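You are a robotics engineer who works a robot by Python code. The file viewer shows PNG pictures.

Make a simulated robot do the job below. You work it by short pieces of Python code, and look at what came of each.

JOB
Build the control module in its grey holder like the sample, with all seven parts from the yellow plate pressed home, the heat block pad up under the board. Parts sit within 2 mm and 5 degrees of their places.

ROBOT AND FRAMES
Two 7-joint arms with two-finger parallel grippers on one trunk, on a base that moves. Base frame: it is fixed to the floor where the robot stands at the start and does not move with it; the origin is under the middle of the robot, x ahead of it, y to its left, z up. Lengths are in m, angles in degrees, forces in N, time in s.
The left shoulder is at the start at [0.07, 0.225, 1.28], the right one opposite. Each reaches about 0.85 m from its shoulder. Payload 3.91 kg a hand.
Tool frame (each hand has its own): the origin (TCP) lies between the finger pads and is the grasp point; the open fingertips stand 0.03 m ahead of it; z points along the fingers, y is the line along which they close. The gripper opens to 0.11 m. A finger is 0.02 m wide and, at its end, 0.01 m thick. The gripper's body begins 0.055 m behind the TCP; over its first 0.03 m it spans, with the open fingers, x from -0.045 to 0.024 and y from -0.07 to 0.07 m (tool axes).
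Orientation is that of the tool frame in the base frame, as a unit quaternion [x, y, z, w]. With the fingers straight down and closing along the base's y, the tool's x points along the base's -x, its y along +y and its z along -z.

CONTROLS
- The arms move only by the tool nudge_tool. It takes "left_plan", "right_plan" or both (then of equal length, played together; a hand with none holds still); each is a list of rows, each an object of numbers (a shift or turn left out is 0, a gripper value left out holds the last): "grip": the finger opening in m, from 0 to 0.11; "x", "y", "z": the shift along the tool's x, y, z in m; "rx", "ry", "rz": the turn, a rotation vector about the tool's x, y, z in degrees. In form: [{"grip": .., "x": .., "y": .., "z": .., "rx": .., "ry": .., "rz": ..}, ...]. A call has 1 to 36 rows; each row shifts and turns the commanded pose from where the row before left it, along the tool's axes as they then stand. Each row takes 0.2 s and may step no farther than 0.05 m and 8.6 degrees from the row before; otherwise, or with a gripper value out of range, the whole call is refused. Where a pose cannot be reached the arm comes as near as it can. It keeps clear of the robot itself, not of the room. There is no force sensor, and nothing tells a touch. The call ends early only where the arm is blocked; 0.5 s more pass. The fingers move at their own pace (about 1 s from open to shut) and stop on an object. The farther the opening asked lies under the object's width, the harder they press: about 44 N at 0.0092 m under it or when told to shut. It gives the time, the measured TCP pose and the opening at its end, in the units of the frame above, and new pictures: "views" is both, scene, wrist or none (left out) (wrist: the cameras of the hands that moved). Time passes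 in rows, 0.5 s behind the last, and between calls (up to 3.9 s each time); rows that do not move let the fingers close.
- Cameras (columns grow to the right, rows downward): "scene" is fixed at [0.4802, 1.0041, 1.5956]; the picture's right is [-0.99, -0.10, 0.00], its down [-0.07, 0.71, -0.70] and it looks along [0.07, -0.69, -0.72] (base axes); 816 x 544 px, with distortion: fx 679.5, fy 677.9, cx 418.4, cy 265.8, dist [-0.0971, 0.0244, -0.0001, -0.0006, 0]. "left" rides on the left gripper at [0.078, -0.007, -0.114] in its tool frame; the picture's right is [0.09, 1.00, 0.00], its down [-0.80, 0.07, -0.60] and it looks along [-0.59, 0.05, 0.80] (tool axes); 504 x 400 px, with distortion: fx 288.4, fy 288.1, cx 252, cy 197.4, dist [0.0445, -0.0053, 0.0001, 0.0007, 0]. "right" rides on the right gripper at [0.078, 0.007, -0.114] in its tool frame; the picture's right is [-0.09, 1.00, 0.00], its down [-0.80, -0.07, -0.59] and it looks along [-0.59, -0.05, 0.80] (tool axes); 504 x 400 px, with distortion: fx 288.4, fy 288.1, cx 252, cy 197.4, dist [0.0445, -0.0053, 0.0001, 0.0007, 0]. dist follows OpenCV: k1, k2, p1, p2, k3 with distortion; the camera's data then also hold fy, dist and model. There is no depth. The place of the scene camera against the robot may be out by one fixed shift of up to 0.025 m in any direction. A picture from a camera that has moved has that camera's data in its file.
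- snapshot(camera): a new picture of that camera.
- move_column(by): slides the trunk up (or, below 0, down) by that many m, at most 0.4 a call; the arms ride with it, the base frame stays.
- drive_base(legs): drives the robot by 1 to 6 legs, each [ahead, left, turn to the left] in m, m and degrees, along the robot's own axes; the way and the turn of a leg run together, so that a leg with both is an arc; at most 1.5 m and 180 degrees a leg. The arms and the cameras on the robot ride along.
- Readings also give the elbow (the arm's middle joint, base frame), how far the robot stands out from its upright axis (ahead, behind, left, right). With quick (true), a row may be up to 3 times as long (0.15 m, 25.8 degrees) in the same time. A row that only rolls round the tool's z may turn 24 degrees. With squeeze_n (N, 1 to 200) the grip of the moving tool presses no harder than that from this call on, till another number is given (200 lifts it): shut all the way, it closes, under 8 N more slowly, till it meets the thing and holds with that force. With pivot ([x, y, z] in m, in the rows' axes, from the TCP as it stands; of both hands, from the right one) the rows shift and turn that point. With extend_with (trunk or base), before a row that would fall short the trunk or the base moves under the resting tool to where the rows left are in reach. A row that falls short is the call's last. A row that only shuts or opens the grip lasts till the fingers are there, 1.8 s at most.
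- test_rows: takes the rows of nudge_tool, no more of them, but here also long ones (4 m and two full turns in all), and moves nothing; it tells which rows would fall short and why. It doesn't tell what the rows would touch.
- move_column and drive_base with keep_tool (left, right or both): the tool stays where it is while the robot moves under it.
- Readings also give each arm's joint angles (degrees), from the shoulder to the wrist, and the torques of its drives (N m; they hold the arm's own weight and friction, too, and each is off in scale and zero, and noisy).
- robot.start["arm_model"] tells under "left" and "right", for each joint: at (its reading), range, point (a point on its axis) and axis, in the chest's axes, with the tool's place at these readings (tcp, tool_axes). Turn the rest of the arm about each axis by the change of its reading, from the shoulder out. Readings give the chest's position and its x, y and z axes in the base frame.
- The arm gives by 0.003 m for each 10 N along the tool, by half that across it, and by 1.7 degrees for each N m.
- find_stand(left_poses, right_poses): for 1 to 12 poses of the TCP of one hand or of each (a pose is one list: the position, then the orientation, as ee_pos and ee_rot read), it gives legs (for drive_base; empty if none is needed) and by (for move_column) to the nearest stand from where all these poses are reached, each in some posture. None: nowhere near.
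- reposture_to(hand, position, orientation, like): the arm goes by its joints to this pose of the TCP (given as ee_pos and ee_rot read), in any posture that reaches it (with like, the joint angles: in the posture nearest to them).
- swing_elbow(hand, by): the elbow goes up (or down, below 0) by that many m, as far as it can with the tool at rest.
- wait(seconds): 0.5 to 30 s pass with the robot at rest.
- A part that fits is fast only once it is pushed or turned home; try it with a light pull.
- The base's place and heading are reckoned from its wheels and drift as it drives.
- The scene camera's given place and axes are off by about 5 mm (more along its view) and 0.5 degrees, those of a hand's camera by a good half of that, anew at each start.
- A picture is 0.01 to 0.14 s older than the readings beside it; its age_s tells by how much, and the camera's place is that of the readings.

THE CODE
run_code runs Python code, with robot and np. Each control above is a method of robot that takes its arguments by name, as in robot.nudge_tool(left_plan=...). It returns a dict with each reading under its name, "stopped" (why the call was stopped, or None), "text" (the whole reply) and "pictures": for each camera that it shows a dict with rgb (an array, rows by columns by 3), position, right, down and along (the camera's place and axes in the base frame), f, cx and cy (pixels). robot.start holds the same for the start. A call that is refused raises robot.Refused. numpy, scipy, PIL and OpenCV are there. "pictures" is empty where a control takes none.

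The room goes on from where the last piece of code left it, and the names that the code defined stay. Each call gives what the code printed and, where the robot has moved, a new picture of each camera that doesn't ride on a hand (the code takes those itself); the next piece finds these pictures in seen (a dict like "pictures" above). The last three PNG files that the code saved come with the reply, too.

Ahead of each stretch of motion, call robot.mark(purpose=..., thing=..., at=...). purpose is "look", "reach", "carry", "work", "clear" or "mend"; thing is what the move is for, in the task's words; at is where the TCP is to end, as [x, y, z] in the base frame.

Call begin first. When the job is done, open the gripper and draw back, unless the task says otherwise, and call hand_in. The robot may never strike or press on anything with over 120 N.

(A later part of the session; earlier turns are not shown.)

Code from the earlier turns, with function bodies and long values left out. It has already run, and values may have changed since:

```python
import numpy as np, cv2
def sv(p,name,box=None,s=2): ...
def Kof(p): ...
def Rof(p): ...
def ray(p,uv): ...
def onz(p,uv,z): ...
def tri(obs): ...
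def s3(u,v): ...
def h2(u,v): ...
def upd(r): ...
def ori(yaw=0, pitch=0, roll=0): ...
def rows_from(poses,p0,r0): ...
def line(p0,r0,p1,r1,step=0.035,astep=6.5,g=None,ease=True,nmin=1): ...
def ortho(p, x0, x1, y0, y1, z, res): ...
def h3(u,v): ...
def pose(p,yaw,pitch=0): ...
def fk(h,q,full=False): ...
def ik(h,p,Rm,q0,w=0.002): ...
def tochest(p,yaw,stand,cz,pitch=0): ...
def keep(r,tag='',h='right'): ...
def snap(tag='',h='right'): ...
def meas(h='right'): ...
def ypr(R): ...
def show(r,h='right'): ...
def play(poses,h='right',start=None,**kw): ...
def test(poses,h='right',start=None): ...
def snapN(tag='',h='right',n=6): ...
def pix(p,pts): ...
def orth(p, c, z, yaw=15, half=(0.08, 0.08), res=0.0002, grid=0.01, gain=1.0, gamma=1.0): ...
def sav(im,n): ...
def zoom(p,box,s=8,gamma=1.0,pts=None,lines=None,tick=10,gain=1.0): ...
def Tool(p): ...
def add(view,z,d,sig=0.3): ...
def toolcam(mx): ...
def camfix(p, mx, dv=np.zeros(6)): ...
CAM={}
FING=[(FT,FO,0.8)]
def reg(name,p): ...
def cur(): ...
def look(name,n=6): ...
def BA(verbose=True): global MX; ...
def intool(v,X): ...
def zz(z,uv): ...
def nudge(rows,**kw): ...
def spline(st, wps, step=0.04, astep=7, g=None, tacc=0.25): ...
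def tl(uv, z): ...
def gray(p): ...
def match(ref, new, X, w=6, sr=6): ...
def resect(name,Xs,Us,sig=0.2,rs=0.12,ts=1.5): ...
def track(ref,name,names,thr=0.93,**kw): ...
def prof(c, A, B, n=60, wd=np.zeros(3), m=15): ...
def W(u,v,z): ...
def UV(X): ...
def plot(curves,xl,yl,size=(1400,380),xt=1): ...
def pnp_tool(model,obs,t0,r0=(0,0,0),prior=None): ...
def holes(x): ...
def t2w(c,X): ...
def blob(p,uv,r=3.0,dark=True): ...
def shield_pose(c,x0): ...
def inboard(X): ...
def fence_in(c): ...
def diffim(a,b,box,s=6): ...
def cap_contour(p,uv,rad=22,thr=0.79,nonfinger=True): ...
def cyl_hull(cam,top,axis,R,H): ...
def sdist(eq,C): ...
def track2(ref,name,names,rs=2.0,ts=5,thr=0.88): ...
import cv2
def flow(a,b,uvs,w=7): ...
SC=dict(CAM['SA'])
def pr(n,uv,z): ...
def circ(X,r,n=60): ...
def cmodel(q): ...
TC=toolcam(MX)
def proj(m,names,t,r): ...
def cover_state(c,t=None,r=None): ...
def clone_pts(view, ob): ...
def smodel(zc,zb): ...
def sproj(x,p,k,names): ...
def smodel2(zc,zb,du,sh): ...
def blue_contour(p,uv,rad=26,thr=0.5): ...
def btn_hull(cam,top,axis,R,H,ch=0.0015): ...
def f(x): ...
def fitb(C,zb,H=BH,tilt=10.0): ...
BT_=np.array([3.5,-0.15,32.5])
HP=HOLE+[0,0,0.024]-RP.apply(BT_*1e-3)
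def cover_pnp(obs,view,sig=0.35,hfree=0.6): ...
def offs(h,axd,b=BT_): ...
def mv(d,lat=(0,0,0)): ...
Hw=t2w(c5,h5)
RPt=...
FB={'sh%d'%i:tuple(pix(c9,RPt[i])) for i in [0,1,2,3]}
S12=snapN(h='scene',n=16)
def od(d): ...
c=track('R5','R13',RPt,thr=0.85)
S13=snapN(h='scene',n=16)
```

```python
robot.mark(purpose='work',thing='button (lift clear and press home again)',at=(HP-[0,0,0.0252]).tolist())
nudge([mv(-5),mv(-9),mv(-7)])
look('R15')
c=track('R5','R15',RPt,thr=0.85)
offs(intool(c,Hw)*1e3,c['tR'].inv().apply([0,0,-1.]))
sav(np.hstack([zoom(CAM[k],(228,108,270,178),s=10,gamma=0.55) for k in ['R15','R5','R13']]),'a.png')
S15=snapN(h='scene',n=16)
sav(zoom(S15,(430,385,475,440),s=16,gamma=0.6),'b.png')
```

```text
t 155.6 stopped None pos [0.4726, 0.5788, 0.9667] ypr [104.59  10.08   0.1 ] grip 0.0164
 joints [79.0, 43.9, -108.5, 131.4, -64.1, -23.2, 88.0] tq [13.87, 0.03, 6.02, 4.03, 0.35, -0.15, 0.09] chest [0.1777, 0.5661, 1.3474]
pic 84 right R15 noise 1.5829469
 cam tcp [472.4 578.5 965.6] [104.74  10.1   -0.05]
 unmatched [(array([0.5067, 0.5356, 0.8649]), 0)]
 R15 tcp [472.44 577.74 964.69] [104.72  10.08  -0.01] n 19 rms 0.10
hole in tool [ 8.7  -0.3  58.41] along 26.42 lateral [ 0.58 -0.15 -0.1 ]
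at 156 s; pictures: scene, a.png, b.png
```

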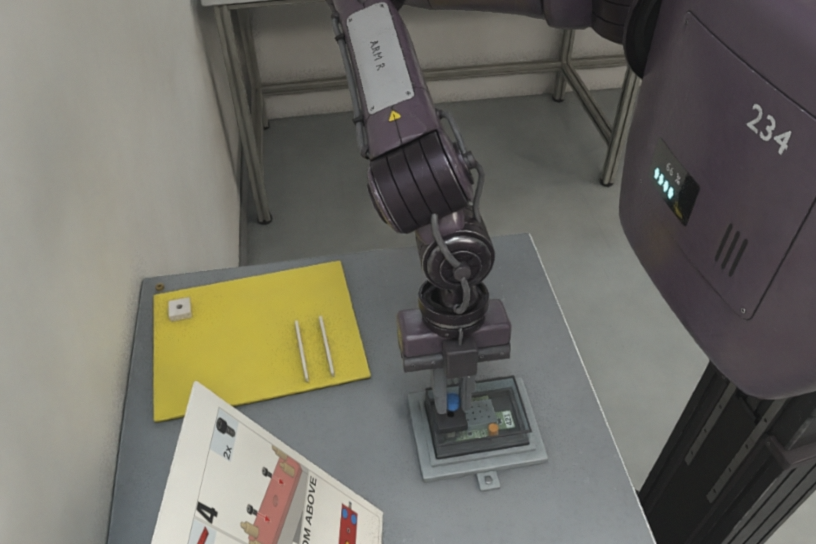

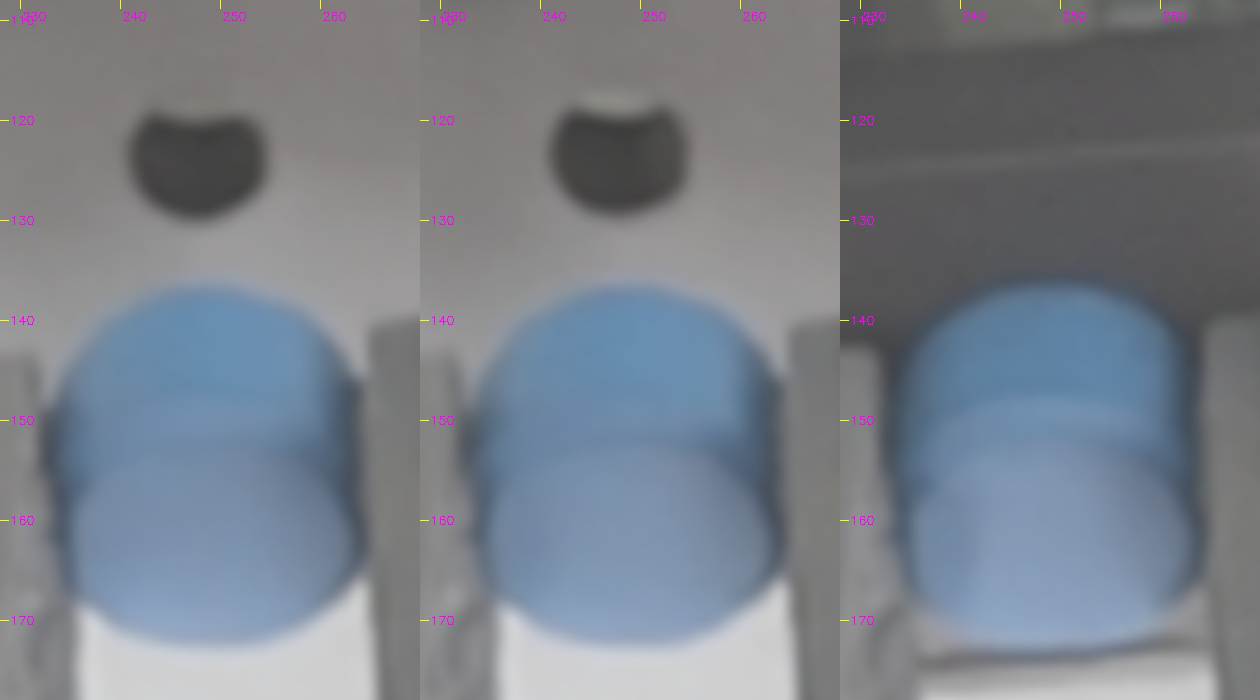

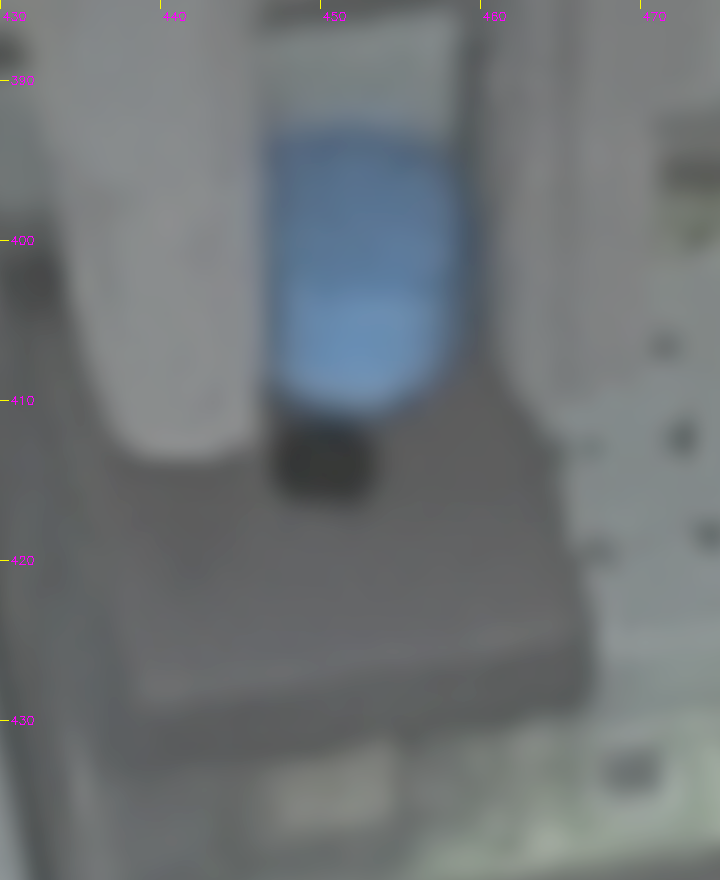

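```python
nudge([mv(5,(0.3,0,-0.05)),mv(7),mv(5),mv(3.2),mv(2.5)])
look('R16')
c=track('R5','R16',RPt,thr=0.85)
offs(intool(c,Hw)*1e3,c['tR'].inv().apply([0,0,-1.]))
```

```text
t 156.9 stopped None pos [0.4741, 0.5782, 0.9428] ypr [104.6    9.99   0.03] grip 0.0164
 joints [76.0, 43.5, -110.1, 128.2, -60.8, -25.8, 84.0] tq [14.29, 0.29, 6.32, 5.35, 0.66, -0.08, 0.07] chest [0.1777, 0.5659, 1.3474]
pic 85 right R16 noise 2.1582675
 cam tcp [474.  578.6 943.5] [104.67   9.98  -0.05]
 unmatched [(array([0.4456, 0.5365, 0.8754]), 0.84)]
 R16 tcp [473.21 577.39 941.09] [104.72  10.     0.09] n 19 rms 0.17
hole in tool [ 3.99  0.3  35.28] along 2.82 lateral [0.   0.45 0.  ]
at 157 s; pictures: scene
```

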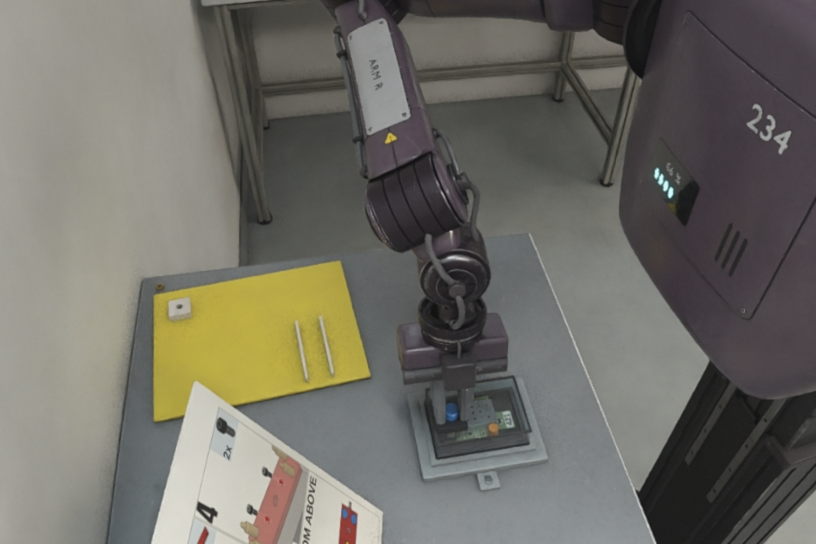

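```python
nudge([mv(1.4,(0,0.4,0)),od(3),od(3),od(3),od(3),od(2),od(1.5),od(0),od(0)],squeeze_n=50)
look('R17')
c=track('R5','R17',RPt,thr=0.85)
offs(intool(c,Hw)*1e3,c['tR'].inv().apply([0,0,-1.]))
flow('R13','R17',FB)
sav(np.hstack([zoom(CAM[k],(210,100,285,180),s=10,gamma=0.55) for k in ['R13','R17']]),'a.png')
```

```text
t 158.8 stopped None pos [0.4735, 0.5785, 0.9423] ypr [104.78   9.8   -0.13] grip 0.0163
 joints [75.5, 43.3, -109.8, 127.4, -60.8, -25.7, 83.6] tq [3.11, -0.32, -2.48, -3.09, 0.75, -0.07, -0.01] chest [0.175, 0.5634, 1.3486]
pic 86 right R17 noise 2.7445292
 cam tcp [473.8 578.6 941.8] [104.62   9.95  -0.15]
 unmatched [(array([0.4303, 0.5362, 0.8754]), 0.84)]
 R17 tcp [473.17 577.14 939.57] [104.68   9.97  -0.12] n 19 rms 0.12
hole in tool [ 3.48  0.32 33.82] along 1.29 lateral [-0.25  0.47  0.04]
       sh0 [-0.28 -0.07]
       sh1 [-0.16 -0.03]
       sh2 [-0.3  -0.13]
       sh3 [ 0.04 -0.16]
       421 [ 0.14 -0.23]
       tnR [ 0.67 -0.41]
       tfL [ 0.15 -0.51]
      sock [-0.32  0.01]
       btn [-0.18 -0.39]
       Opm [0.49 0.14]
      btn2 [-0.58 -0.19]
at 159 s; pictures: scene, a.png
```

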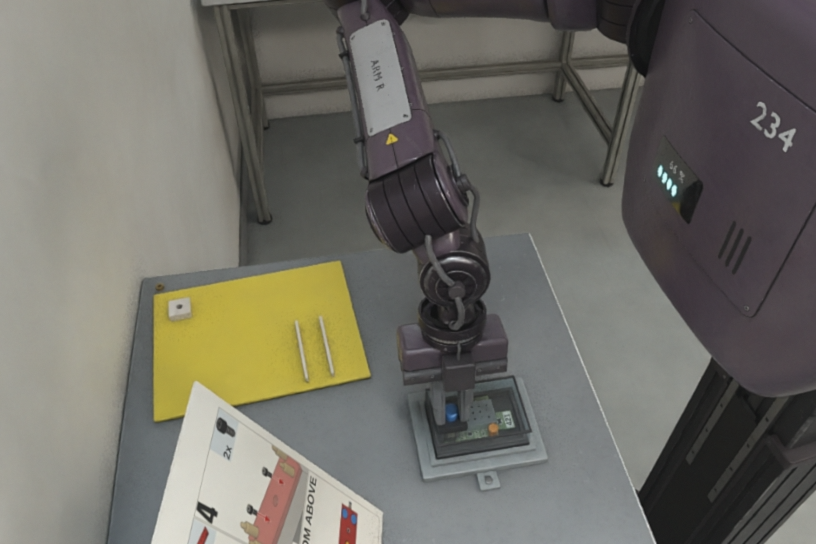

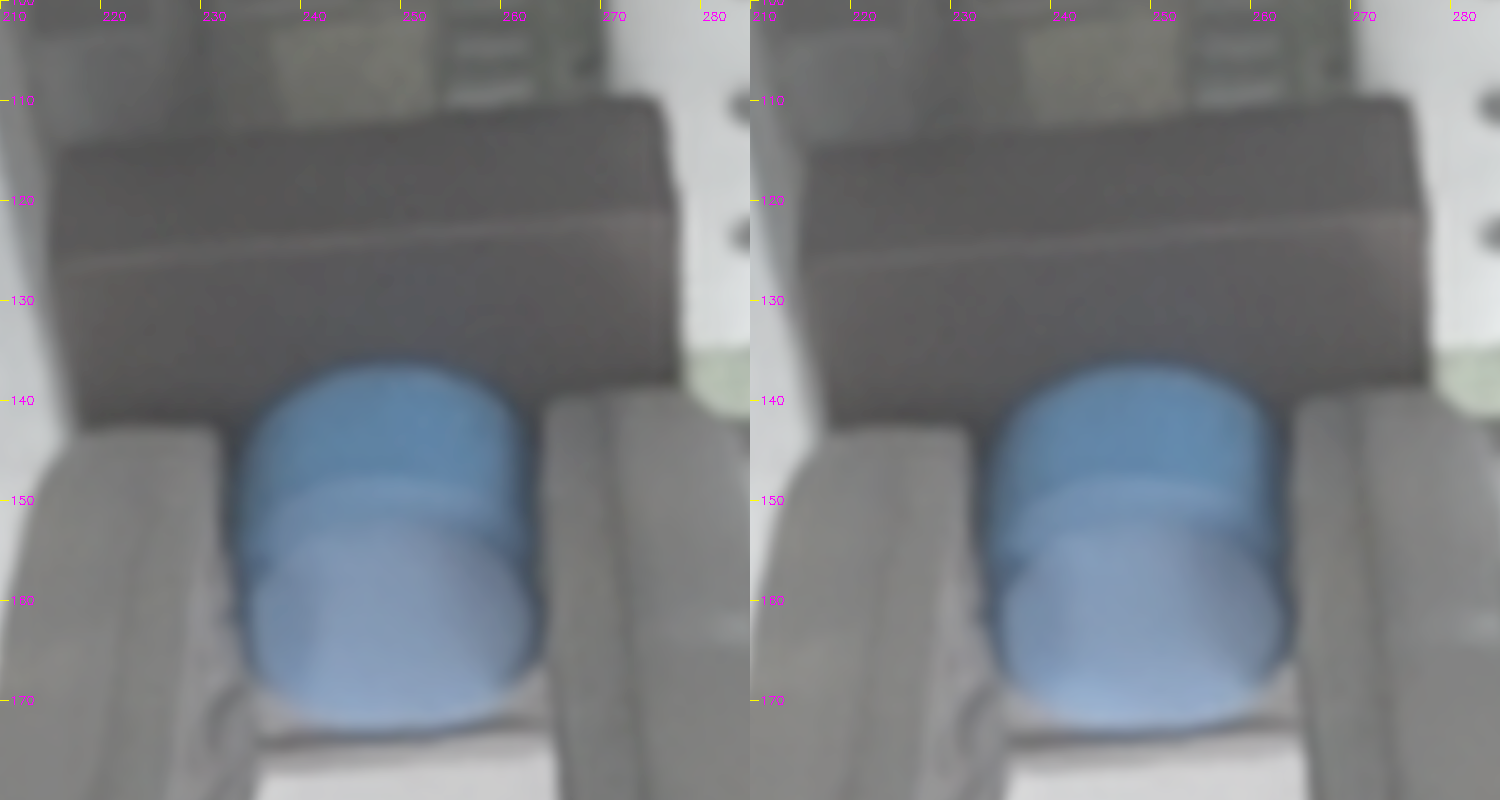

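```python
robot.mark(purpose='work',thing='button (light pull)',at=(HP-[0,0,0.023]).tolist())
nudge([od(-4),od(-4),od(-4),od(-2.2),od(-1.2),mv(-0.6),mv(-0.6),mv(0)])
look('R18')
def ecc(a,b,box,mode=cv2.MOTION_TRANSLATION,excl=None):
    A=cv2.cvtColor(a['rgb'],cv2.COLOR_RGB2GRAY).astype('f4');B=cv2.cvtColor(b['rgb'],cv2.COLOR_RGB2GRAY).astype('f4')
    x0,y0,x1,y1=box;M=np.array([[1,0,x0],[0,1,y0]],'f4')
    try:
        cc,M=cv2.findTransformECC(A[y0:y1,x0:x1],B,M,mode,(3,100,1e-5),None,3)
    except cv2.error: return None
    return np.round([M[0,2]-x0,M[1,2]-y0],2),round(cc,3)
REG={'shield':(278,85,345,130),'label':(352,82,382,126),'holderOpm':(180,5,215,29),'holderOmm':(405,0,450,9),'sheet':(120,175,175,235),'btn':(236,130,262,168)}
def cmp(a,b):
    for n,bx in REG.items(): print('  %10s'%n,ecc(CAM[a],CAM[b],bx))
print('R17->R18');cmp('R17','R18');print('R17->R16');cmp('R17','R16');print('R17->R13');cmp('R17','R13')
sav(np.vstack([zoom(CAM[k],(120,0,460,60),s=4.5,gamma=0.55) for k in ['R17','R18','R16']]),'a.png')
```

```text
t 160.5 stopped None pos [0.4728, 0.5771, 0.9428] ypr [104.76   9.98   0.02] grip 0.0164
 joints [76.3, 43.3, -110.7, 128.2, -60.4, -25.8, 84.1] tq [14.1, 0.18, 6.52, 4.71, 0.89, 0.03, 0.04] chest [0.178, 0.5649, 1.3494]
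pic 87 right R18 noise 5.838514
 cam tcp [472.3 578.8 942.7] [104.72   9.97  -0.03]
R17->R18
      shield (array([-1.06, -2.05], dtype=float32), 0.983)
       label (array([-1.42, -1.8 ], dtype=float32), 0.996)
   holderOpm (array([-1.77, -1.59], dtype=float32), 0.99)
   holderOmm (array([-2.75, -1.84], dtype=float32), 0.999)
       sheet (array([-1.34, -1.71], dtype=float32), 0.998)
         btn (array([ 0.02, -0.08], dtype=float32), 0.996)
R17->R16
      shield (array([-0.83, -1.86], dtype=float32), 0.982)
       label (array([-1.26, -1.57], dtype=float32), 0.997)
   holderOpm (array([-0.24, -1.58], dtype=float32), 0.995)
   holderOmm (array([-2.07, -2.43], dtype=float32), 0.943)
       sheet (array([-0.42, -1.58], dtype=float32), 0.998)
         btn (array([-0.02, -0.04], dtype=float32), 0.995)
R17->R13
      shield (array([0.05, 0.05], dtype=float32), 0.992)
       label (array([-0.12,  0.25], dtype=float32), 0.999)
   holderOpm (array([ 0.25, -0.03], dtype=float32), 0.999)
   holderOmm (array([-0.24,  0.41], dtype=float32), 0.999)
       sheet (array([-0.29,  0.01], dtype=float32), 1.0)
         btn (array([0.04, 0.02], dtype=float32), 0.997)
at 161 s; pictures: scene, a.png
```

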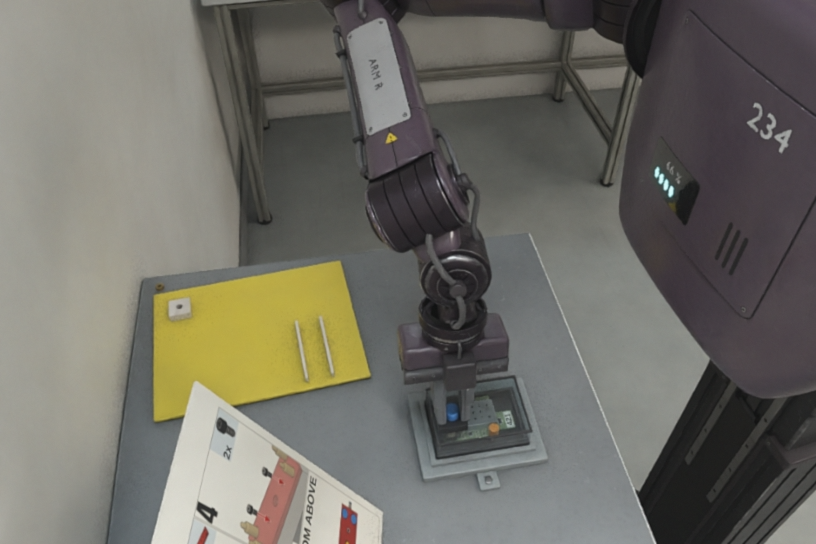

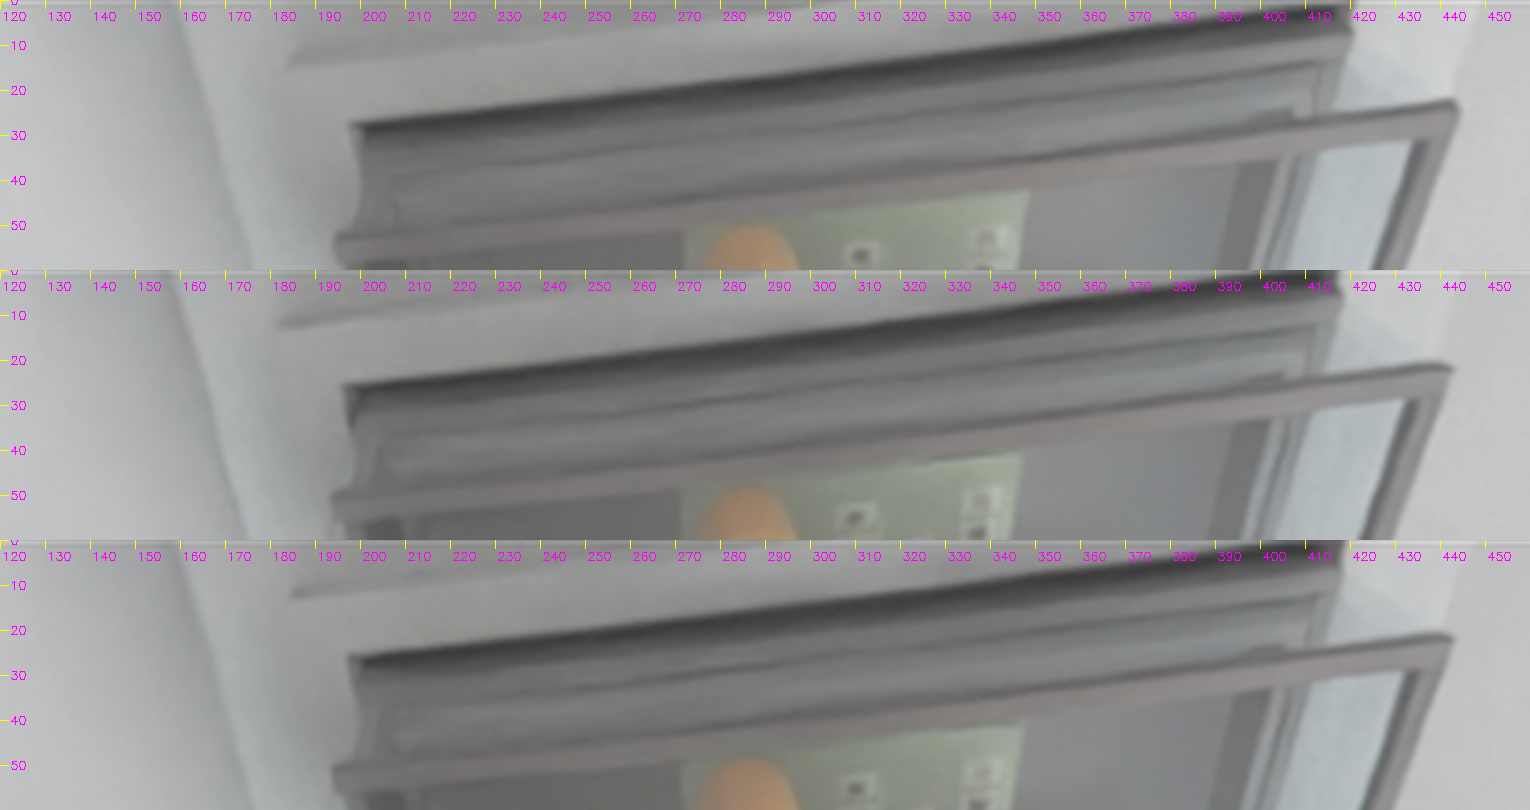

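```python
c=track('R5','R18',RPt[:15]+RPt[16:],thr=0.85)
offs(intool(c,Hw)*1e3,c['tR'].inv().apply([0,0,-1.]))
robot.mark(purpose='mend',thing='button (lift clear and set it in again)',at=(HP-[0,0,0.023]).tolist())
nudge([mv(-4),mv(-8),mv(-7)])
look('R19')
RM=RPt[:15]+RPt[16:]
c=track('R5','R19',RM,thr=0.85)
offs(intool(c,Hw)*1e3,c['tR'].inv().apply([0,0,-1.]))
sav(zoom(c,(205,85,300,180),s=11,gamma=0.55,pts=[pix(c,Hw),pix(TC,BT_*1e-3)]),'a.png')
```

```text
unmatched [(array([0.4303, 0.5362, 0.8754]), 0.84)]
 R18 tcp [472.83 577.61 941.15] [104.76   9.95   0.04] n 18 rms 0.13
hole in tool [ 4.28  0.01 35.28] along 2.87 lateral [ 0.28  0.16 -0.05]
t 161.5 stopped None pos [0.4723, 0.5788, 0.9627] ypr [104.77  10.14  -0.01] grip 0.0164
 joints [78.4, 43.8, -108.8, 130.9, -63.5, -23.7, 87.3] tq [14.8, 0.31, 6.34, 4.01, 0.33, -0.07, 0.08] chest [0.1779, 0.5651, 1.3494]
pic 88 right R19 noise 2.1888363
 cam tcp [471.6 577.7 963.8] [104.75  10.05   0.01]
 R19 tcp [472.32 577.96 961.19] [104.77  10.03  -0.02] n 19 rms 0.15
hole in tool [ 8.28 -0.35 54.93] along 22.92 lateral [ 0.79 -0.21 -0.14]
at 162 s; pictures: scene, a.png
```

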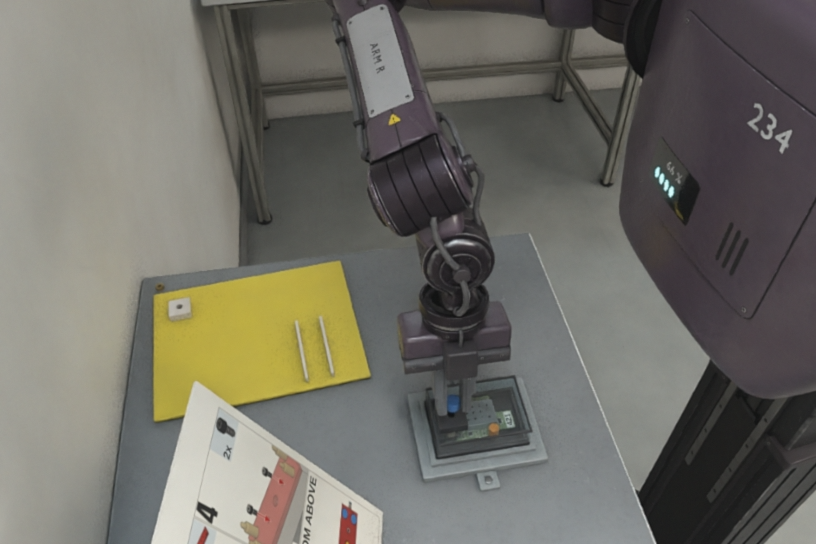

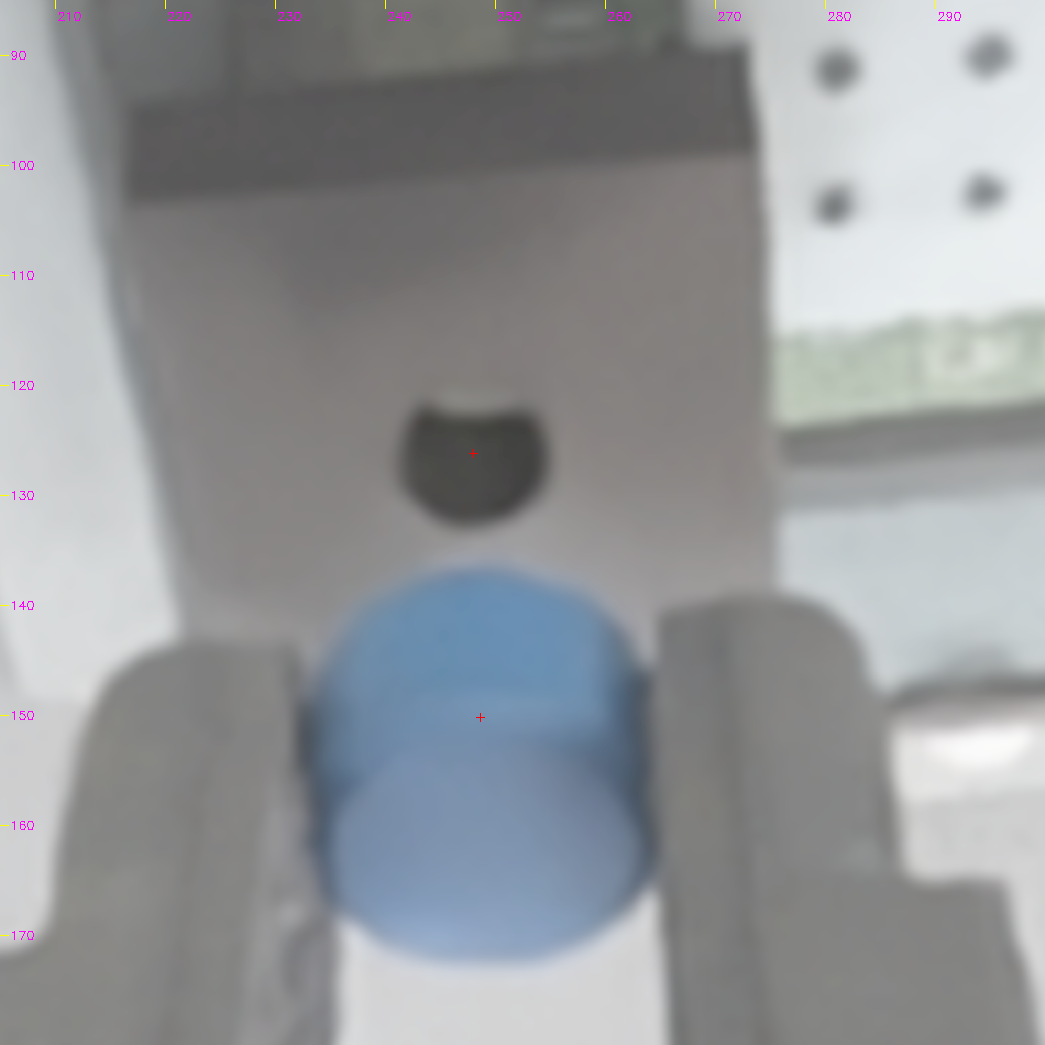

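```python
robot.mark(purpose='mend',thing='button (set it in its hole)',at=(HP-[0,0,0.023]).tolist())
nudge([mv(5,(0.5,0,-0.09)),mv(6.5),mv(4),mv(2.6),mv(1.8)])
look('R20')
c=track('R5','R20',RM,thr=0.85)
offs(intool(c,Hw)*1e3,c['tR'].inv().apply([0,0,-1.]))
print('R17->R20');cmp('R17','R20')
```

```text
t 162.7 stopped None pos [0.4732, 0.5783, 0.9432] ypr [104.75  10.     0.18] grip 0.0164
 joints [75.8, 43.6, -110.2, 128.1, -60.6, -25.8, 83.7] tq [14.8, 0.86, 6.42, 3.61, 0.55, -0.17, 0.04] chest [0.1778, 0.565, 1.3495]
pic 89 right R20 noise 3.4171731
 cam tcp [471.7 579.1 942.1] [104.77  10.03  -0.02]
 R20 tcp [472.88 577.48 941.21] [104.73   9.99   0.01] n 19 rms 0.13
hole in tool [ 4.18  0.05 35.36] along 2.93 lateral [ 0.17  0.2  -0.03]
R17->R20
      shield (array([-0.52, -1.9 ], dtype=float32), 0.981)
       label (array([-0.91, -1.71], dtype=float32), 0.997)
   holderOpm (array([-1.38, -1.24], dtype=float32), 0.995)
   holderOmm (array([-2.05, -1.59], dtype=float32), 0.999)
       sheet (array([-0.77, -1.64], dtype=float32), 0.998)
         btn (array([ 0.04, -0.07], dtype=float32), 0.997)
at 163 s; pictures: scene
```

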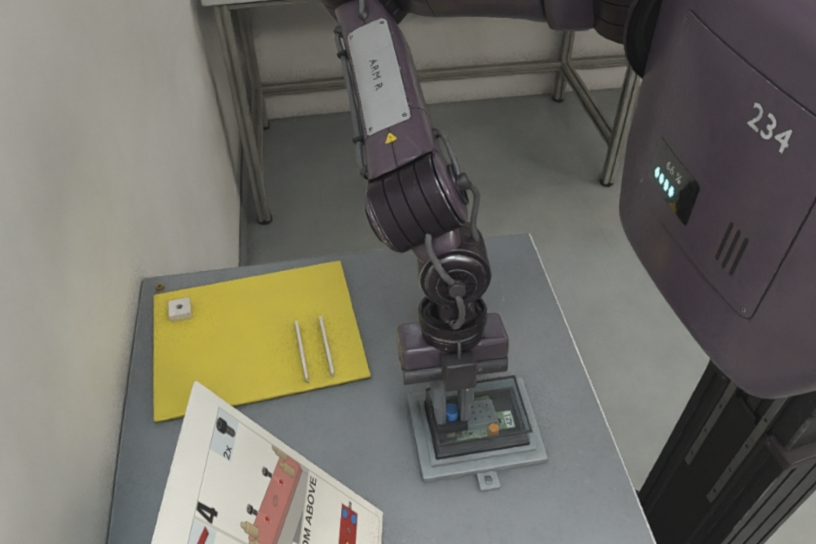

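```python
nudge([dict(grip=25)])
look('R21')
print('R20->R21');cmp('R20','R21')
c=track('R5','R21',RM,thr=0.85)
offs(intool(c,Hw)*1e3,c['tR'].inv().apply([0,0,-1.]))
sav(np.hstack([zoom(CAM[k],(210,100,285,180),s=10,gamma=0.55) for k in ['R20','R21']]),'a.png')
```

```text
t 163.5 stopped None pos [0.4735, 0.5774, 0.9416] ypr [104.75  10.     0.18] grip 0.0254
 joints [75.7, 43.6, -110.2, 128.0, -60.6, -25.9, 83.7] tq [14.77, 0.14, 6.42, 3.98, 0.34, -0.08, 0.1] chest [0.1777, 0.5649, 1.3494]
pic 90 right R21 noise 2.2001696
 cam tcp [471.1 577.  940.8] [104.75   9.97   0.1 ]
R20->R21
      shield (array([-1.33,  1.64], dtype=float32), 0.971)
       label (array([-1.28,  1.55], dtype=float32), 0.997)
   holderOpm (array([-0.05,  1.29], dtype=float32), 0.996)
   holderOmm (array([-0.8 ,  1.86], dtype=float32), 0.997)
       sheet (array([-0.89,  0.9 ], dtype=float32), 0.956)
         btn (array([-1.08,  0.2 ], dtype=float32), 0.934)
 R21 tcp [472.26 576.85 939.92] [104.7    9.98   0.15] n 19 rms 0.14
hole in tool [ 3.51 -0.8  34.17] along 1.65 lateral [-0.28 -0.64  0.05]
at 164 s; pictures: scene, a.png
```

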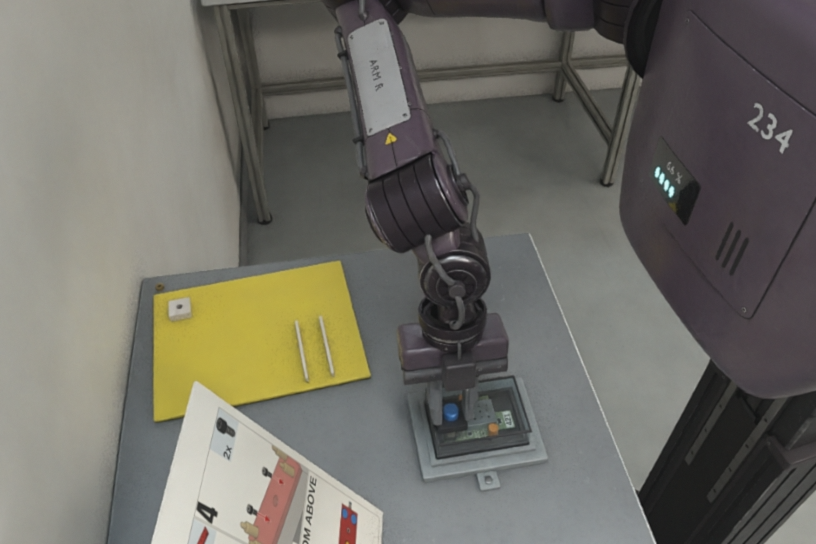

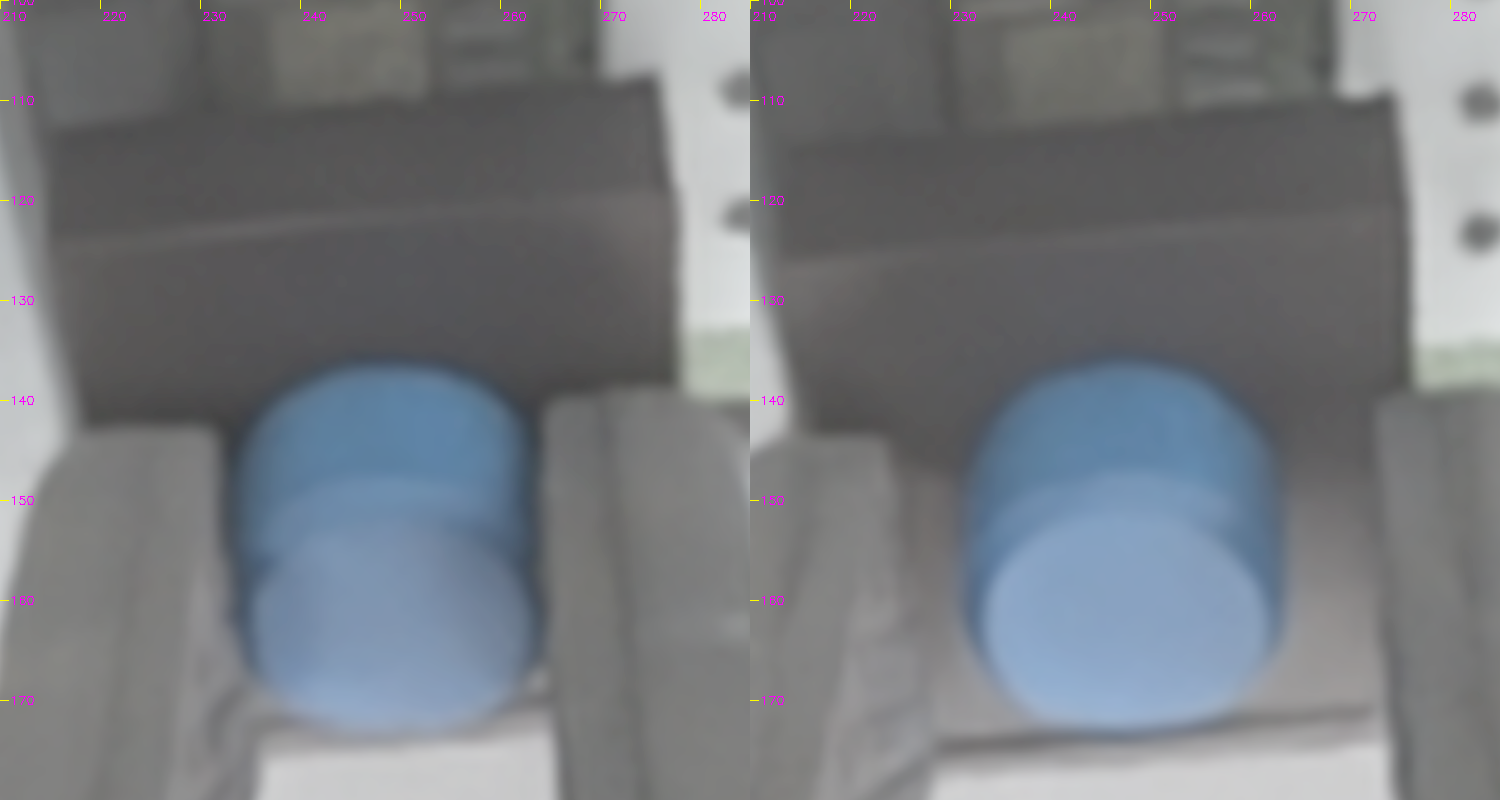

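```python
c=CAM['R21'];st=(c['ttcp'],c['tR'])
RV=ori(104.8,0,0)
TOP=Hw+[0,0,0.0110]
TP=TOP-RV.apply([0.003,0,0.030])
robot.mark(purpose='work',thing='button (press home from above)',at=TP.tolist())
p1=st[0]+[0,0,0.014]
P=[(st[0]+[0,0,0.005],st[1],0.025),(p1,st[1],0.025)]+line(p1,st[1],TP+[0,0,0.007],RV,astep=4,g=0.002)
play(P,start=st)
look('R22')
c=track('R5','R22',RM,thr=0.8)
print('top in tool',intool(c,TOP)*1e3)
sav(zoom(c,(190,90,310,200),s=9,gamma=0.55,pts=[pix(c,Hw),pix(c,TOP)]),'a.png')
```

```text
t 165.1 stopped None pos [0.4725, 0.5836, 0.9571] ypr [105.11  -0.13  -0.39] grip 0.0
 joints [81.3, 30.3, -110.7, 125.6, -73.5, -21.2, 99.8] tq [16.25, 0.04, 6.33, 3.27, -0.2, -0.17, 0.09] chest [0.1783, 0.566, 1.3489]
pic 91 right R22 noise 2.5154867
 cam tcp [473.1 585.2 956.7] [105.17  -0.1   -0.34]
 unmatched [(array([0.4253, 0.5396, 0.8864]), 0), (array([0.4303, 0.5362, 0.8754]), 0.73)]
 R22 tcp [471.47 583.16 955.34] [105.09  -0.09  -0.33] n 17 rms 0.20
top in tool [ 3.7708  0.375  38.6868]
at 165 s; pictures: scene, a.png
```

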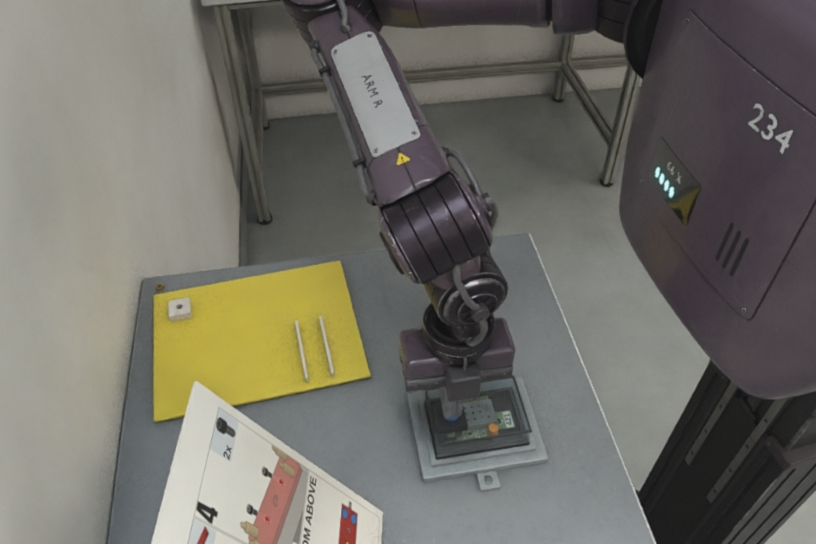

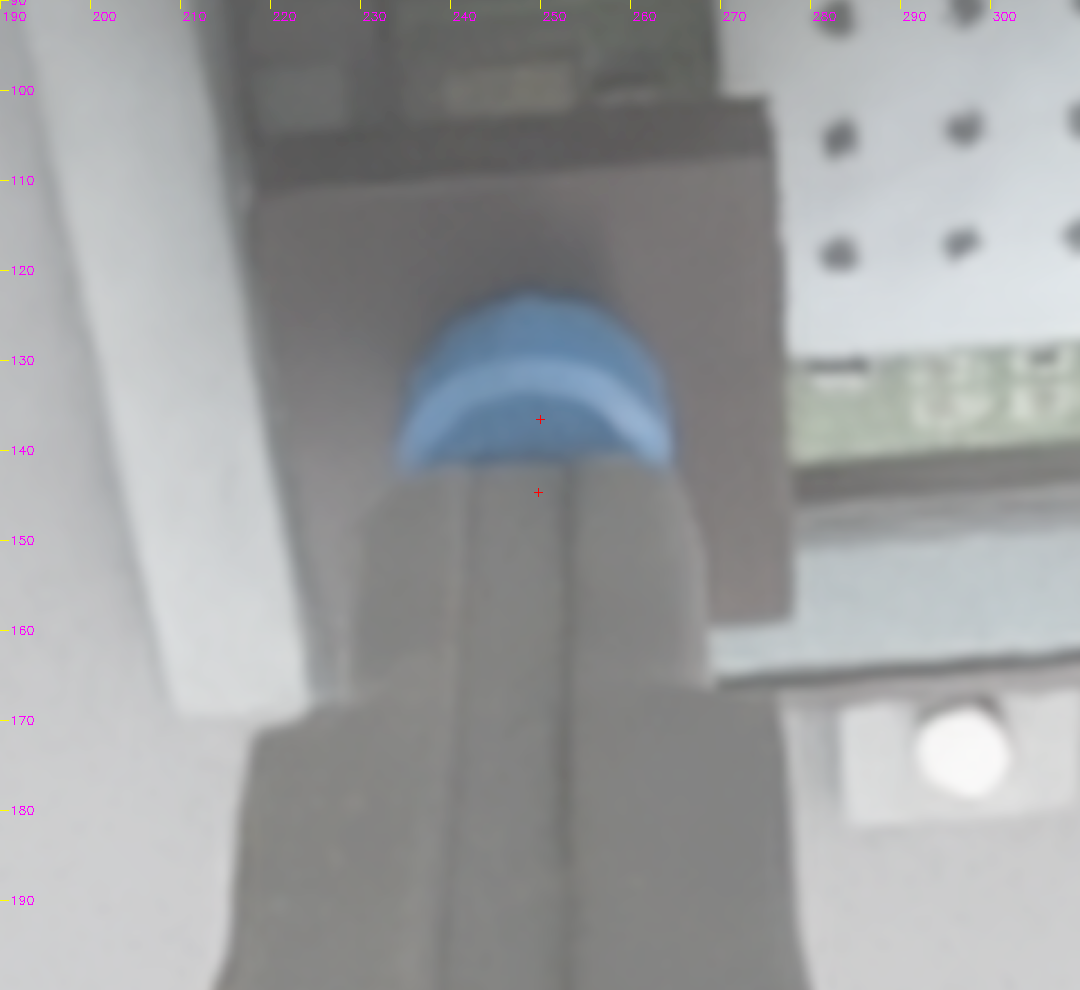

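```python
nudge([dict(z=3),dict(z=3),dict(z=2),dict(z=1.5)])
look('R23')
c=track('R22','R23',RM,thr=0.8);print('top in tool',intool(c,TOP)*1e3)
nudge([dict(z=2.5),dict(z=3),dict(z=3),dict(z=2),dict(z=0),dict(z=0)])
look('R24')
c=track('R22','R24',RM,thr=0.8);print('top in tool',intool(c,TOP)*1e3)
REG={'shield':(282,95,345,135),'label':(350,90,385,132),'sock':(262,100,284,122),'btn':(238,124,262,139),'bolt':(285,168,312,192)}
cmp('R23','R24')
sav(np.hstack([zoom(CAM[k],(210,100,285,180),s=10,gamma=0.55) for k in ['R23','R24']]),'a.png')
```

```text
t 166.0 stopped None pos [0.4719, 0.5832, 0.9523] ypr [105.27  -0.13  -0.39] grip 0.0
 joints [83.7, 29.1, -114.6, 125.0, -70.0, -20.6, 99.7] tq [11.81, -0.27, 3.57, -0.23, 0.5, -0.34, 0.03] chest [0.1763, 0.5649, 1.3488]
pic 92 right R23 noise 1.703774
 cam tcp [472.5 582.6 952.1] [105.18  -0.08  -0.4 ]
 R23 tcp [471.43 581.84 950.47] [105.3   -0.15  -0.44] n 19 rms 0.93
top in tool [ 2.477   0.049  33.8208]
t 167.3 stopped None pos [0.4719, 0.5836, 0.9518] ypr [105.27  -0.43  -0.76] grip 0.0
 joints [83.5, 28.7, -114.4, 124.5, -70.3, -20.7, 99.6] tq [5.32, -0.5, -1.75, -4.11, 1.81, -0.49, 0.08] chest [0.1737, 0.565, 1.3492]
pic 93 right R24 noise 3.1748886
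 cam tcp [471.2 583.3 950.9] [105.37  -0.26  -0.67]
 R24 tcp [471.18 581.84 950.21] [105.36  -0.27  -0.73] n 19 rms 1.17
top in tool [ 2.4702 -0.0192 33.5624]
      shield (array([0.62, 0.2 ], dtype=float32), 0.992)
       label (array([0.89, 0.45], dtype=float32), 0.996)
        sock (array([0.32, 0.1 ], dtype=float32), 0.996)
         btn (array([-0.08, -0.01], dtype=float32), 0.998)
        bolt (array([0.86, 0.64], dtype=float32), 0.994)
at 167 s; pictures: scene, a.png
```

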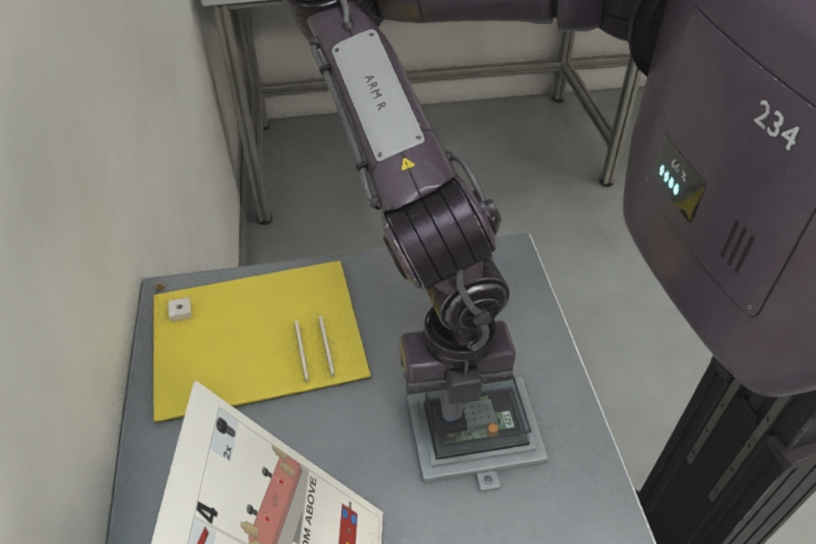

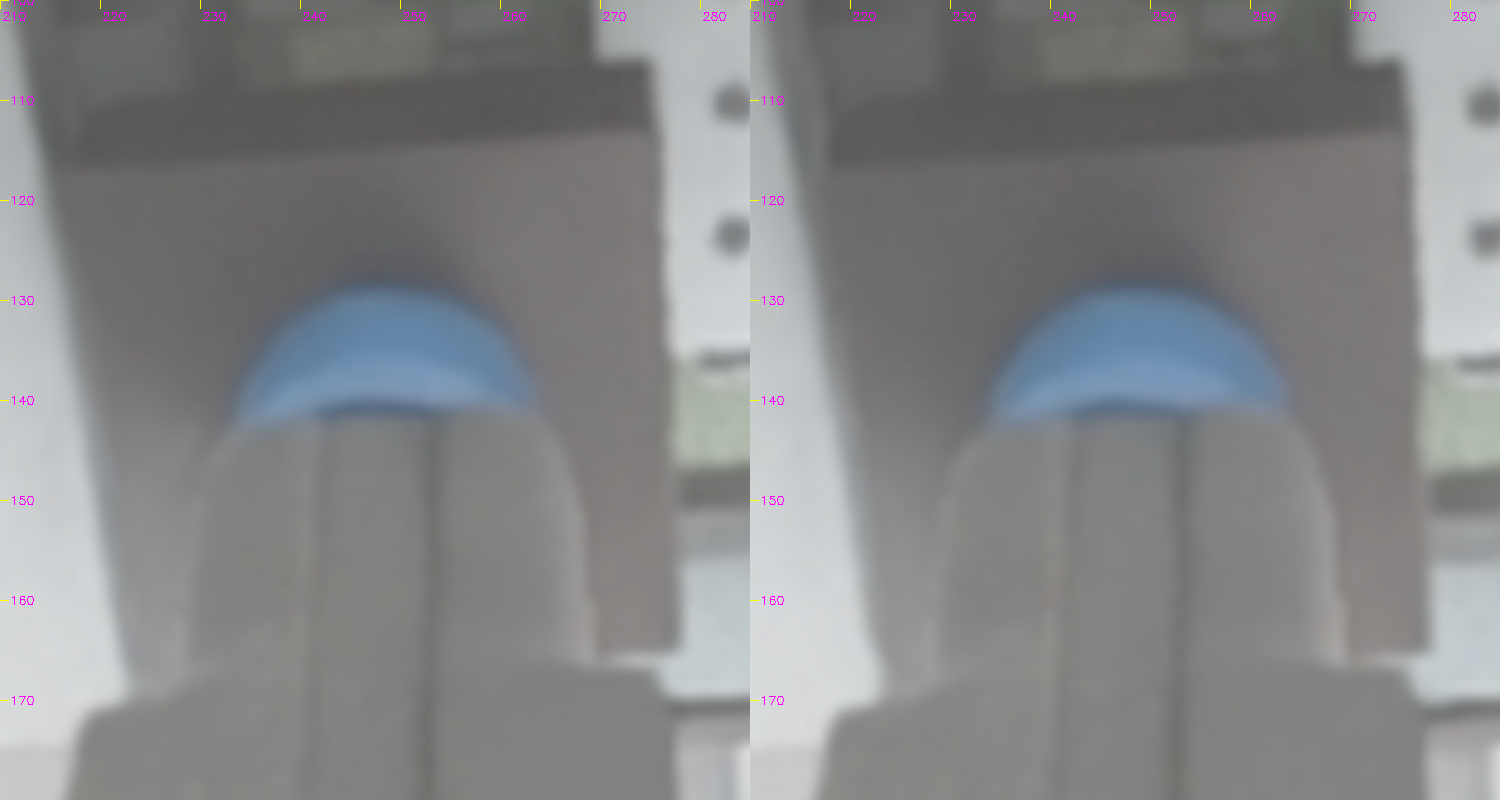

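```python
S24=snapN(h='scene',n=16)
def tipmarks(c,zt,g):
    off=np.array([0.0008,0.0012,0.0013])   # tracked pose -> readings
    return [pix(SC,t2w(c,np.array([-10,y,zt]))+off) for y in (-g,g)]
ims=[]
for S_,k,g in [(S13,'R13',8.2),(S15,'R15',8.2)]:
    c=CAM[k]
    pts=tipmarks(c,30,g)+tipmarks(c,33,g)+[pix(SC,Hw+np.array([0.0008,0.0012,0.0013])+W(a,b,0)-W(0,0,0)) for a,b in [(16.6,16.6),(-16.6,16.6),(0,0)]]
    ims.append(zoom(S_,(428,390,472,440),s=17,gamma=0.6,pts=pts))
sav(np.hstack(ims),'a.png')
print(FING)
```

```text
[(array([[ 0.01 , -0.055,  0.03 ],
       [-0.01 , -0.055,  0.03 ],
       [ 0.01 ,  0.055,  0.03 ],
       [-0.01 ,  0.055,  0.03 ]]), array([[147.8182, 149.6364],
       [157.4545, 178.1818],
       [351.8333, 133.5   ],
       [348.3333, 165.3333]]), 0.8), (array([[ 0.01  , -0.0187,  0.03  ],
       [-0.01  , -0.0187,  0.03  ],
       [ 0.01  ,  0.0187,  0.03  ]]), array([[212.5   , 144.5   ],
       [218.1667, 175.    ],
       [282.8333, 138.6667]]), 0.8), (array([[ 0.01  , -0.0331,  0.03  ],
       [-0.01  , -0.0331,  0.03  ],
       [ 0.01  ,  0.0331,  0.03  ],
       [-0.01  ,  0.0331,  0.03  ]]), array([[187.4667, 146.5333],
       [194.1333, 176.4   ],
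       [310.2667, 136.5333],
       [309.4667, 168.4   ]]), 0.8)]
at 167 s; pictures: a.png
```

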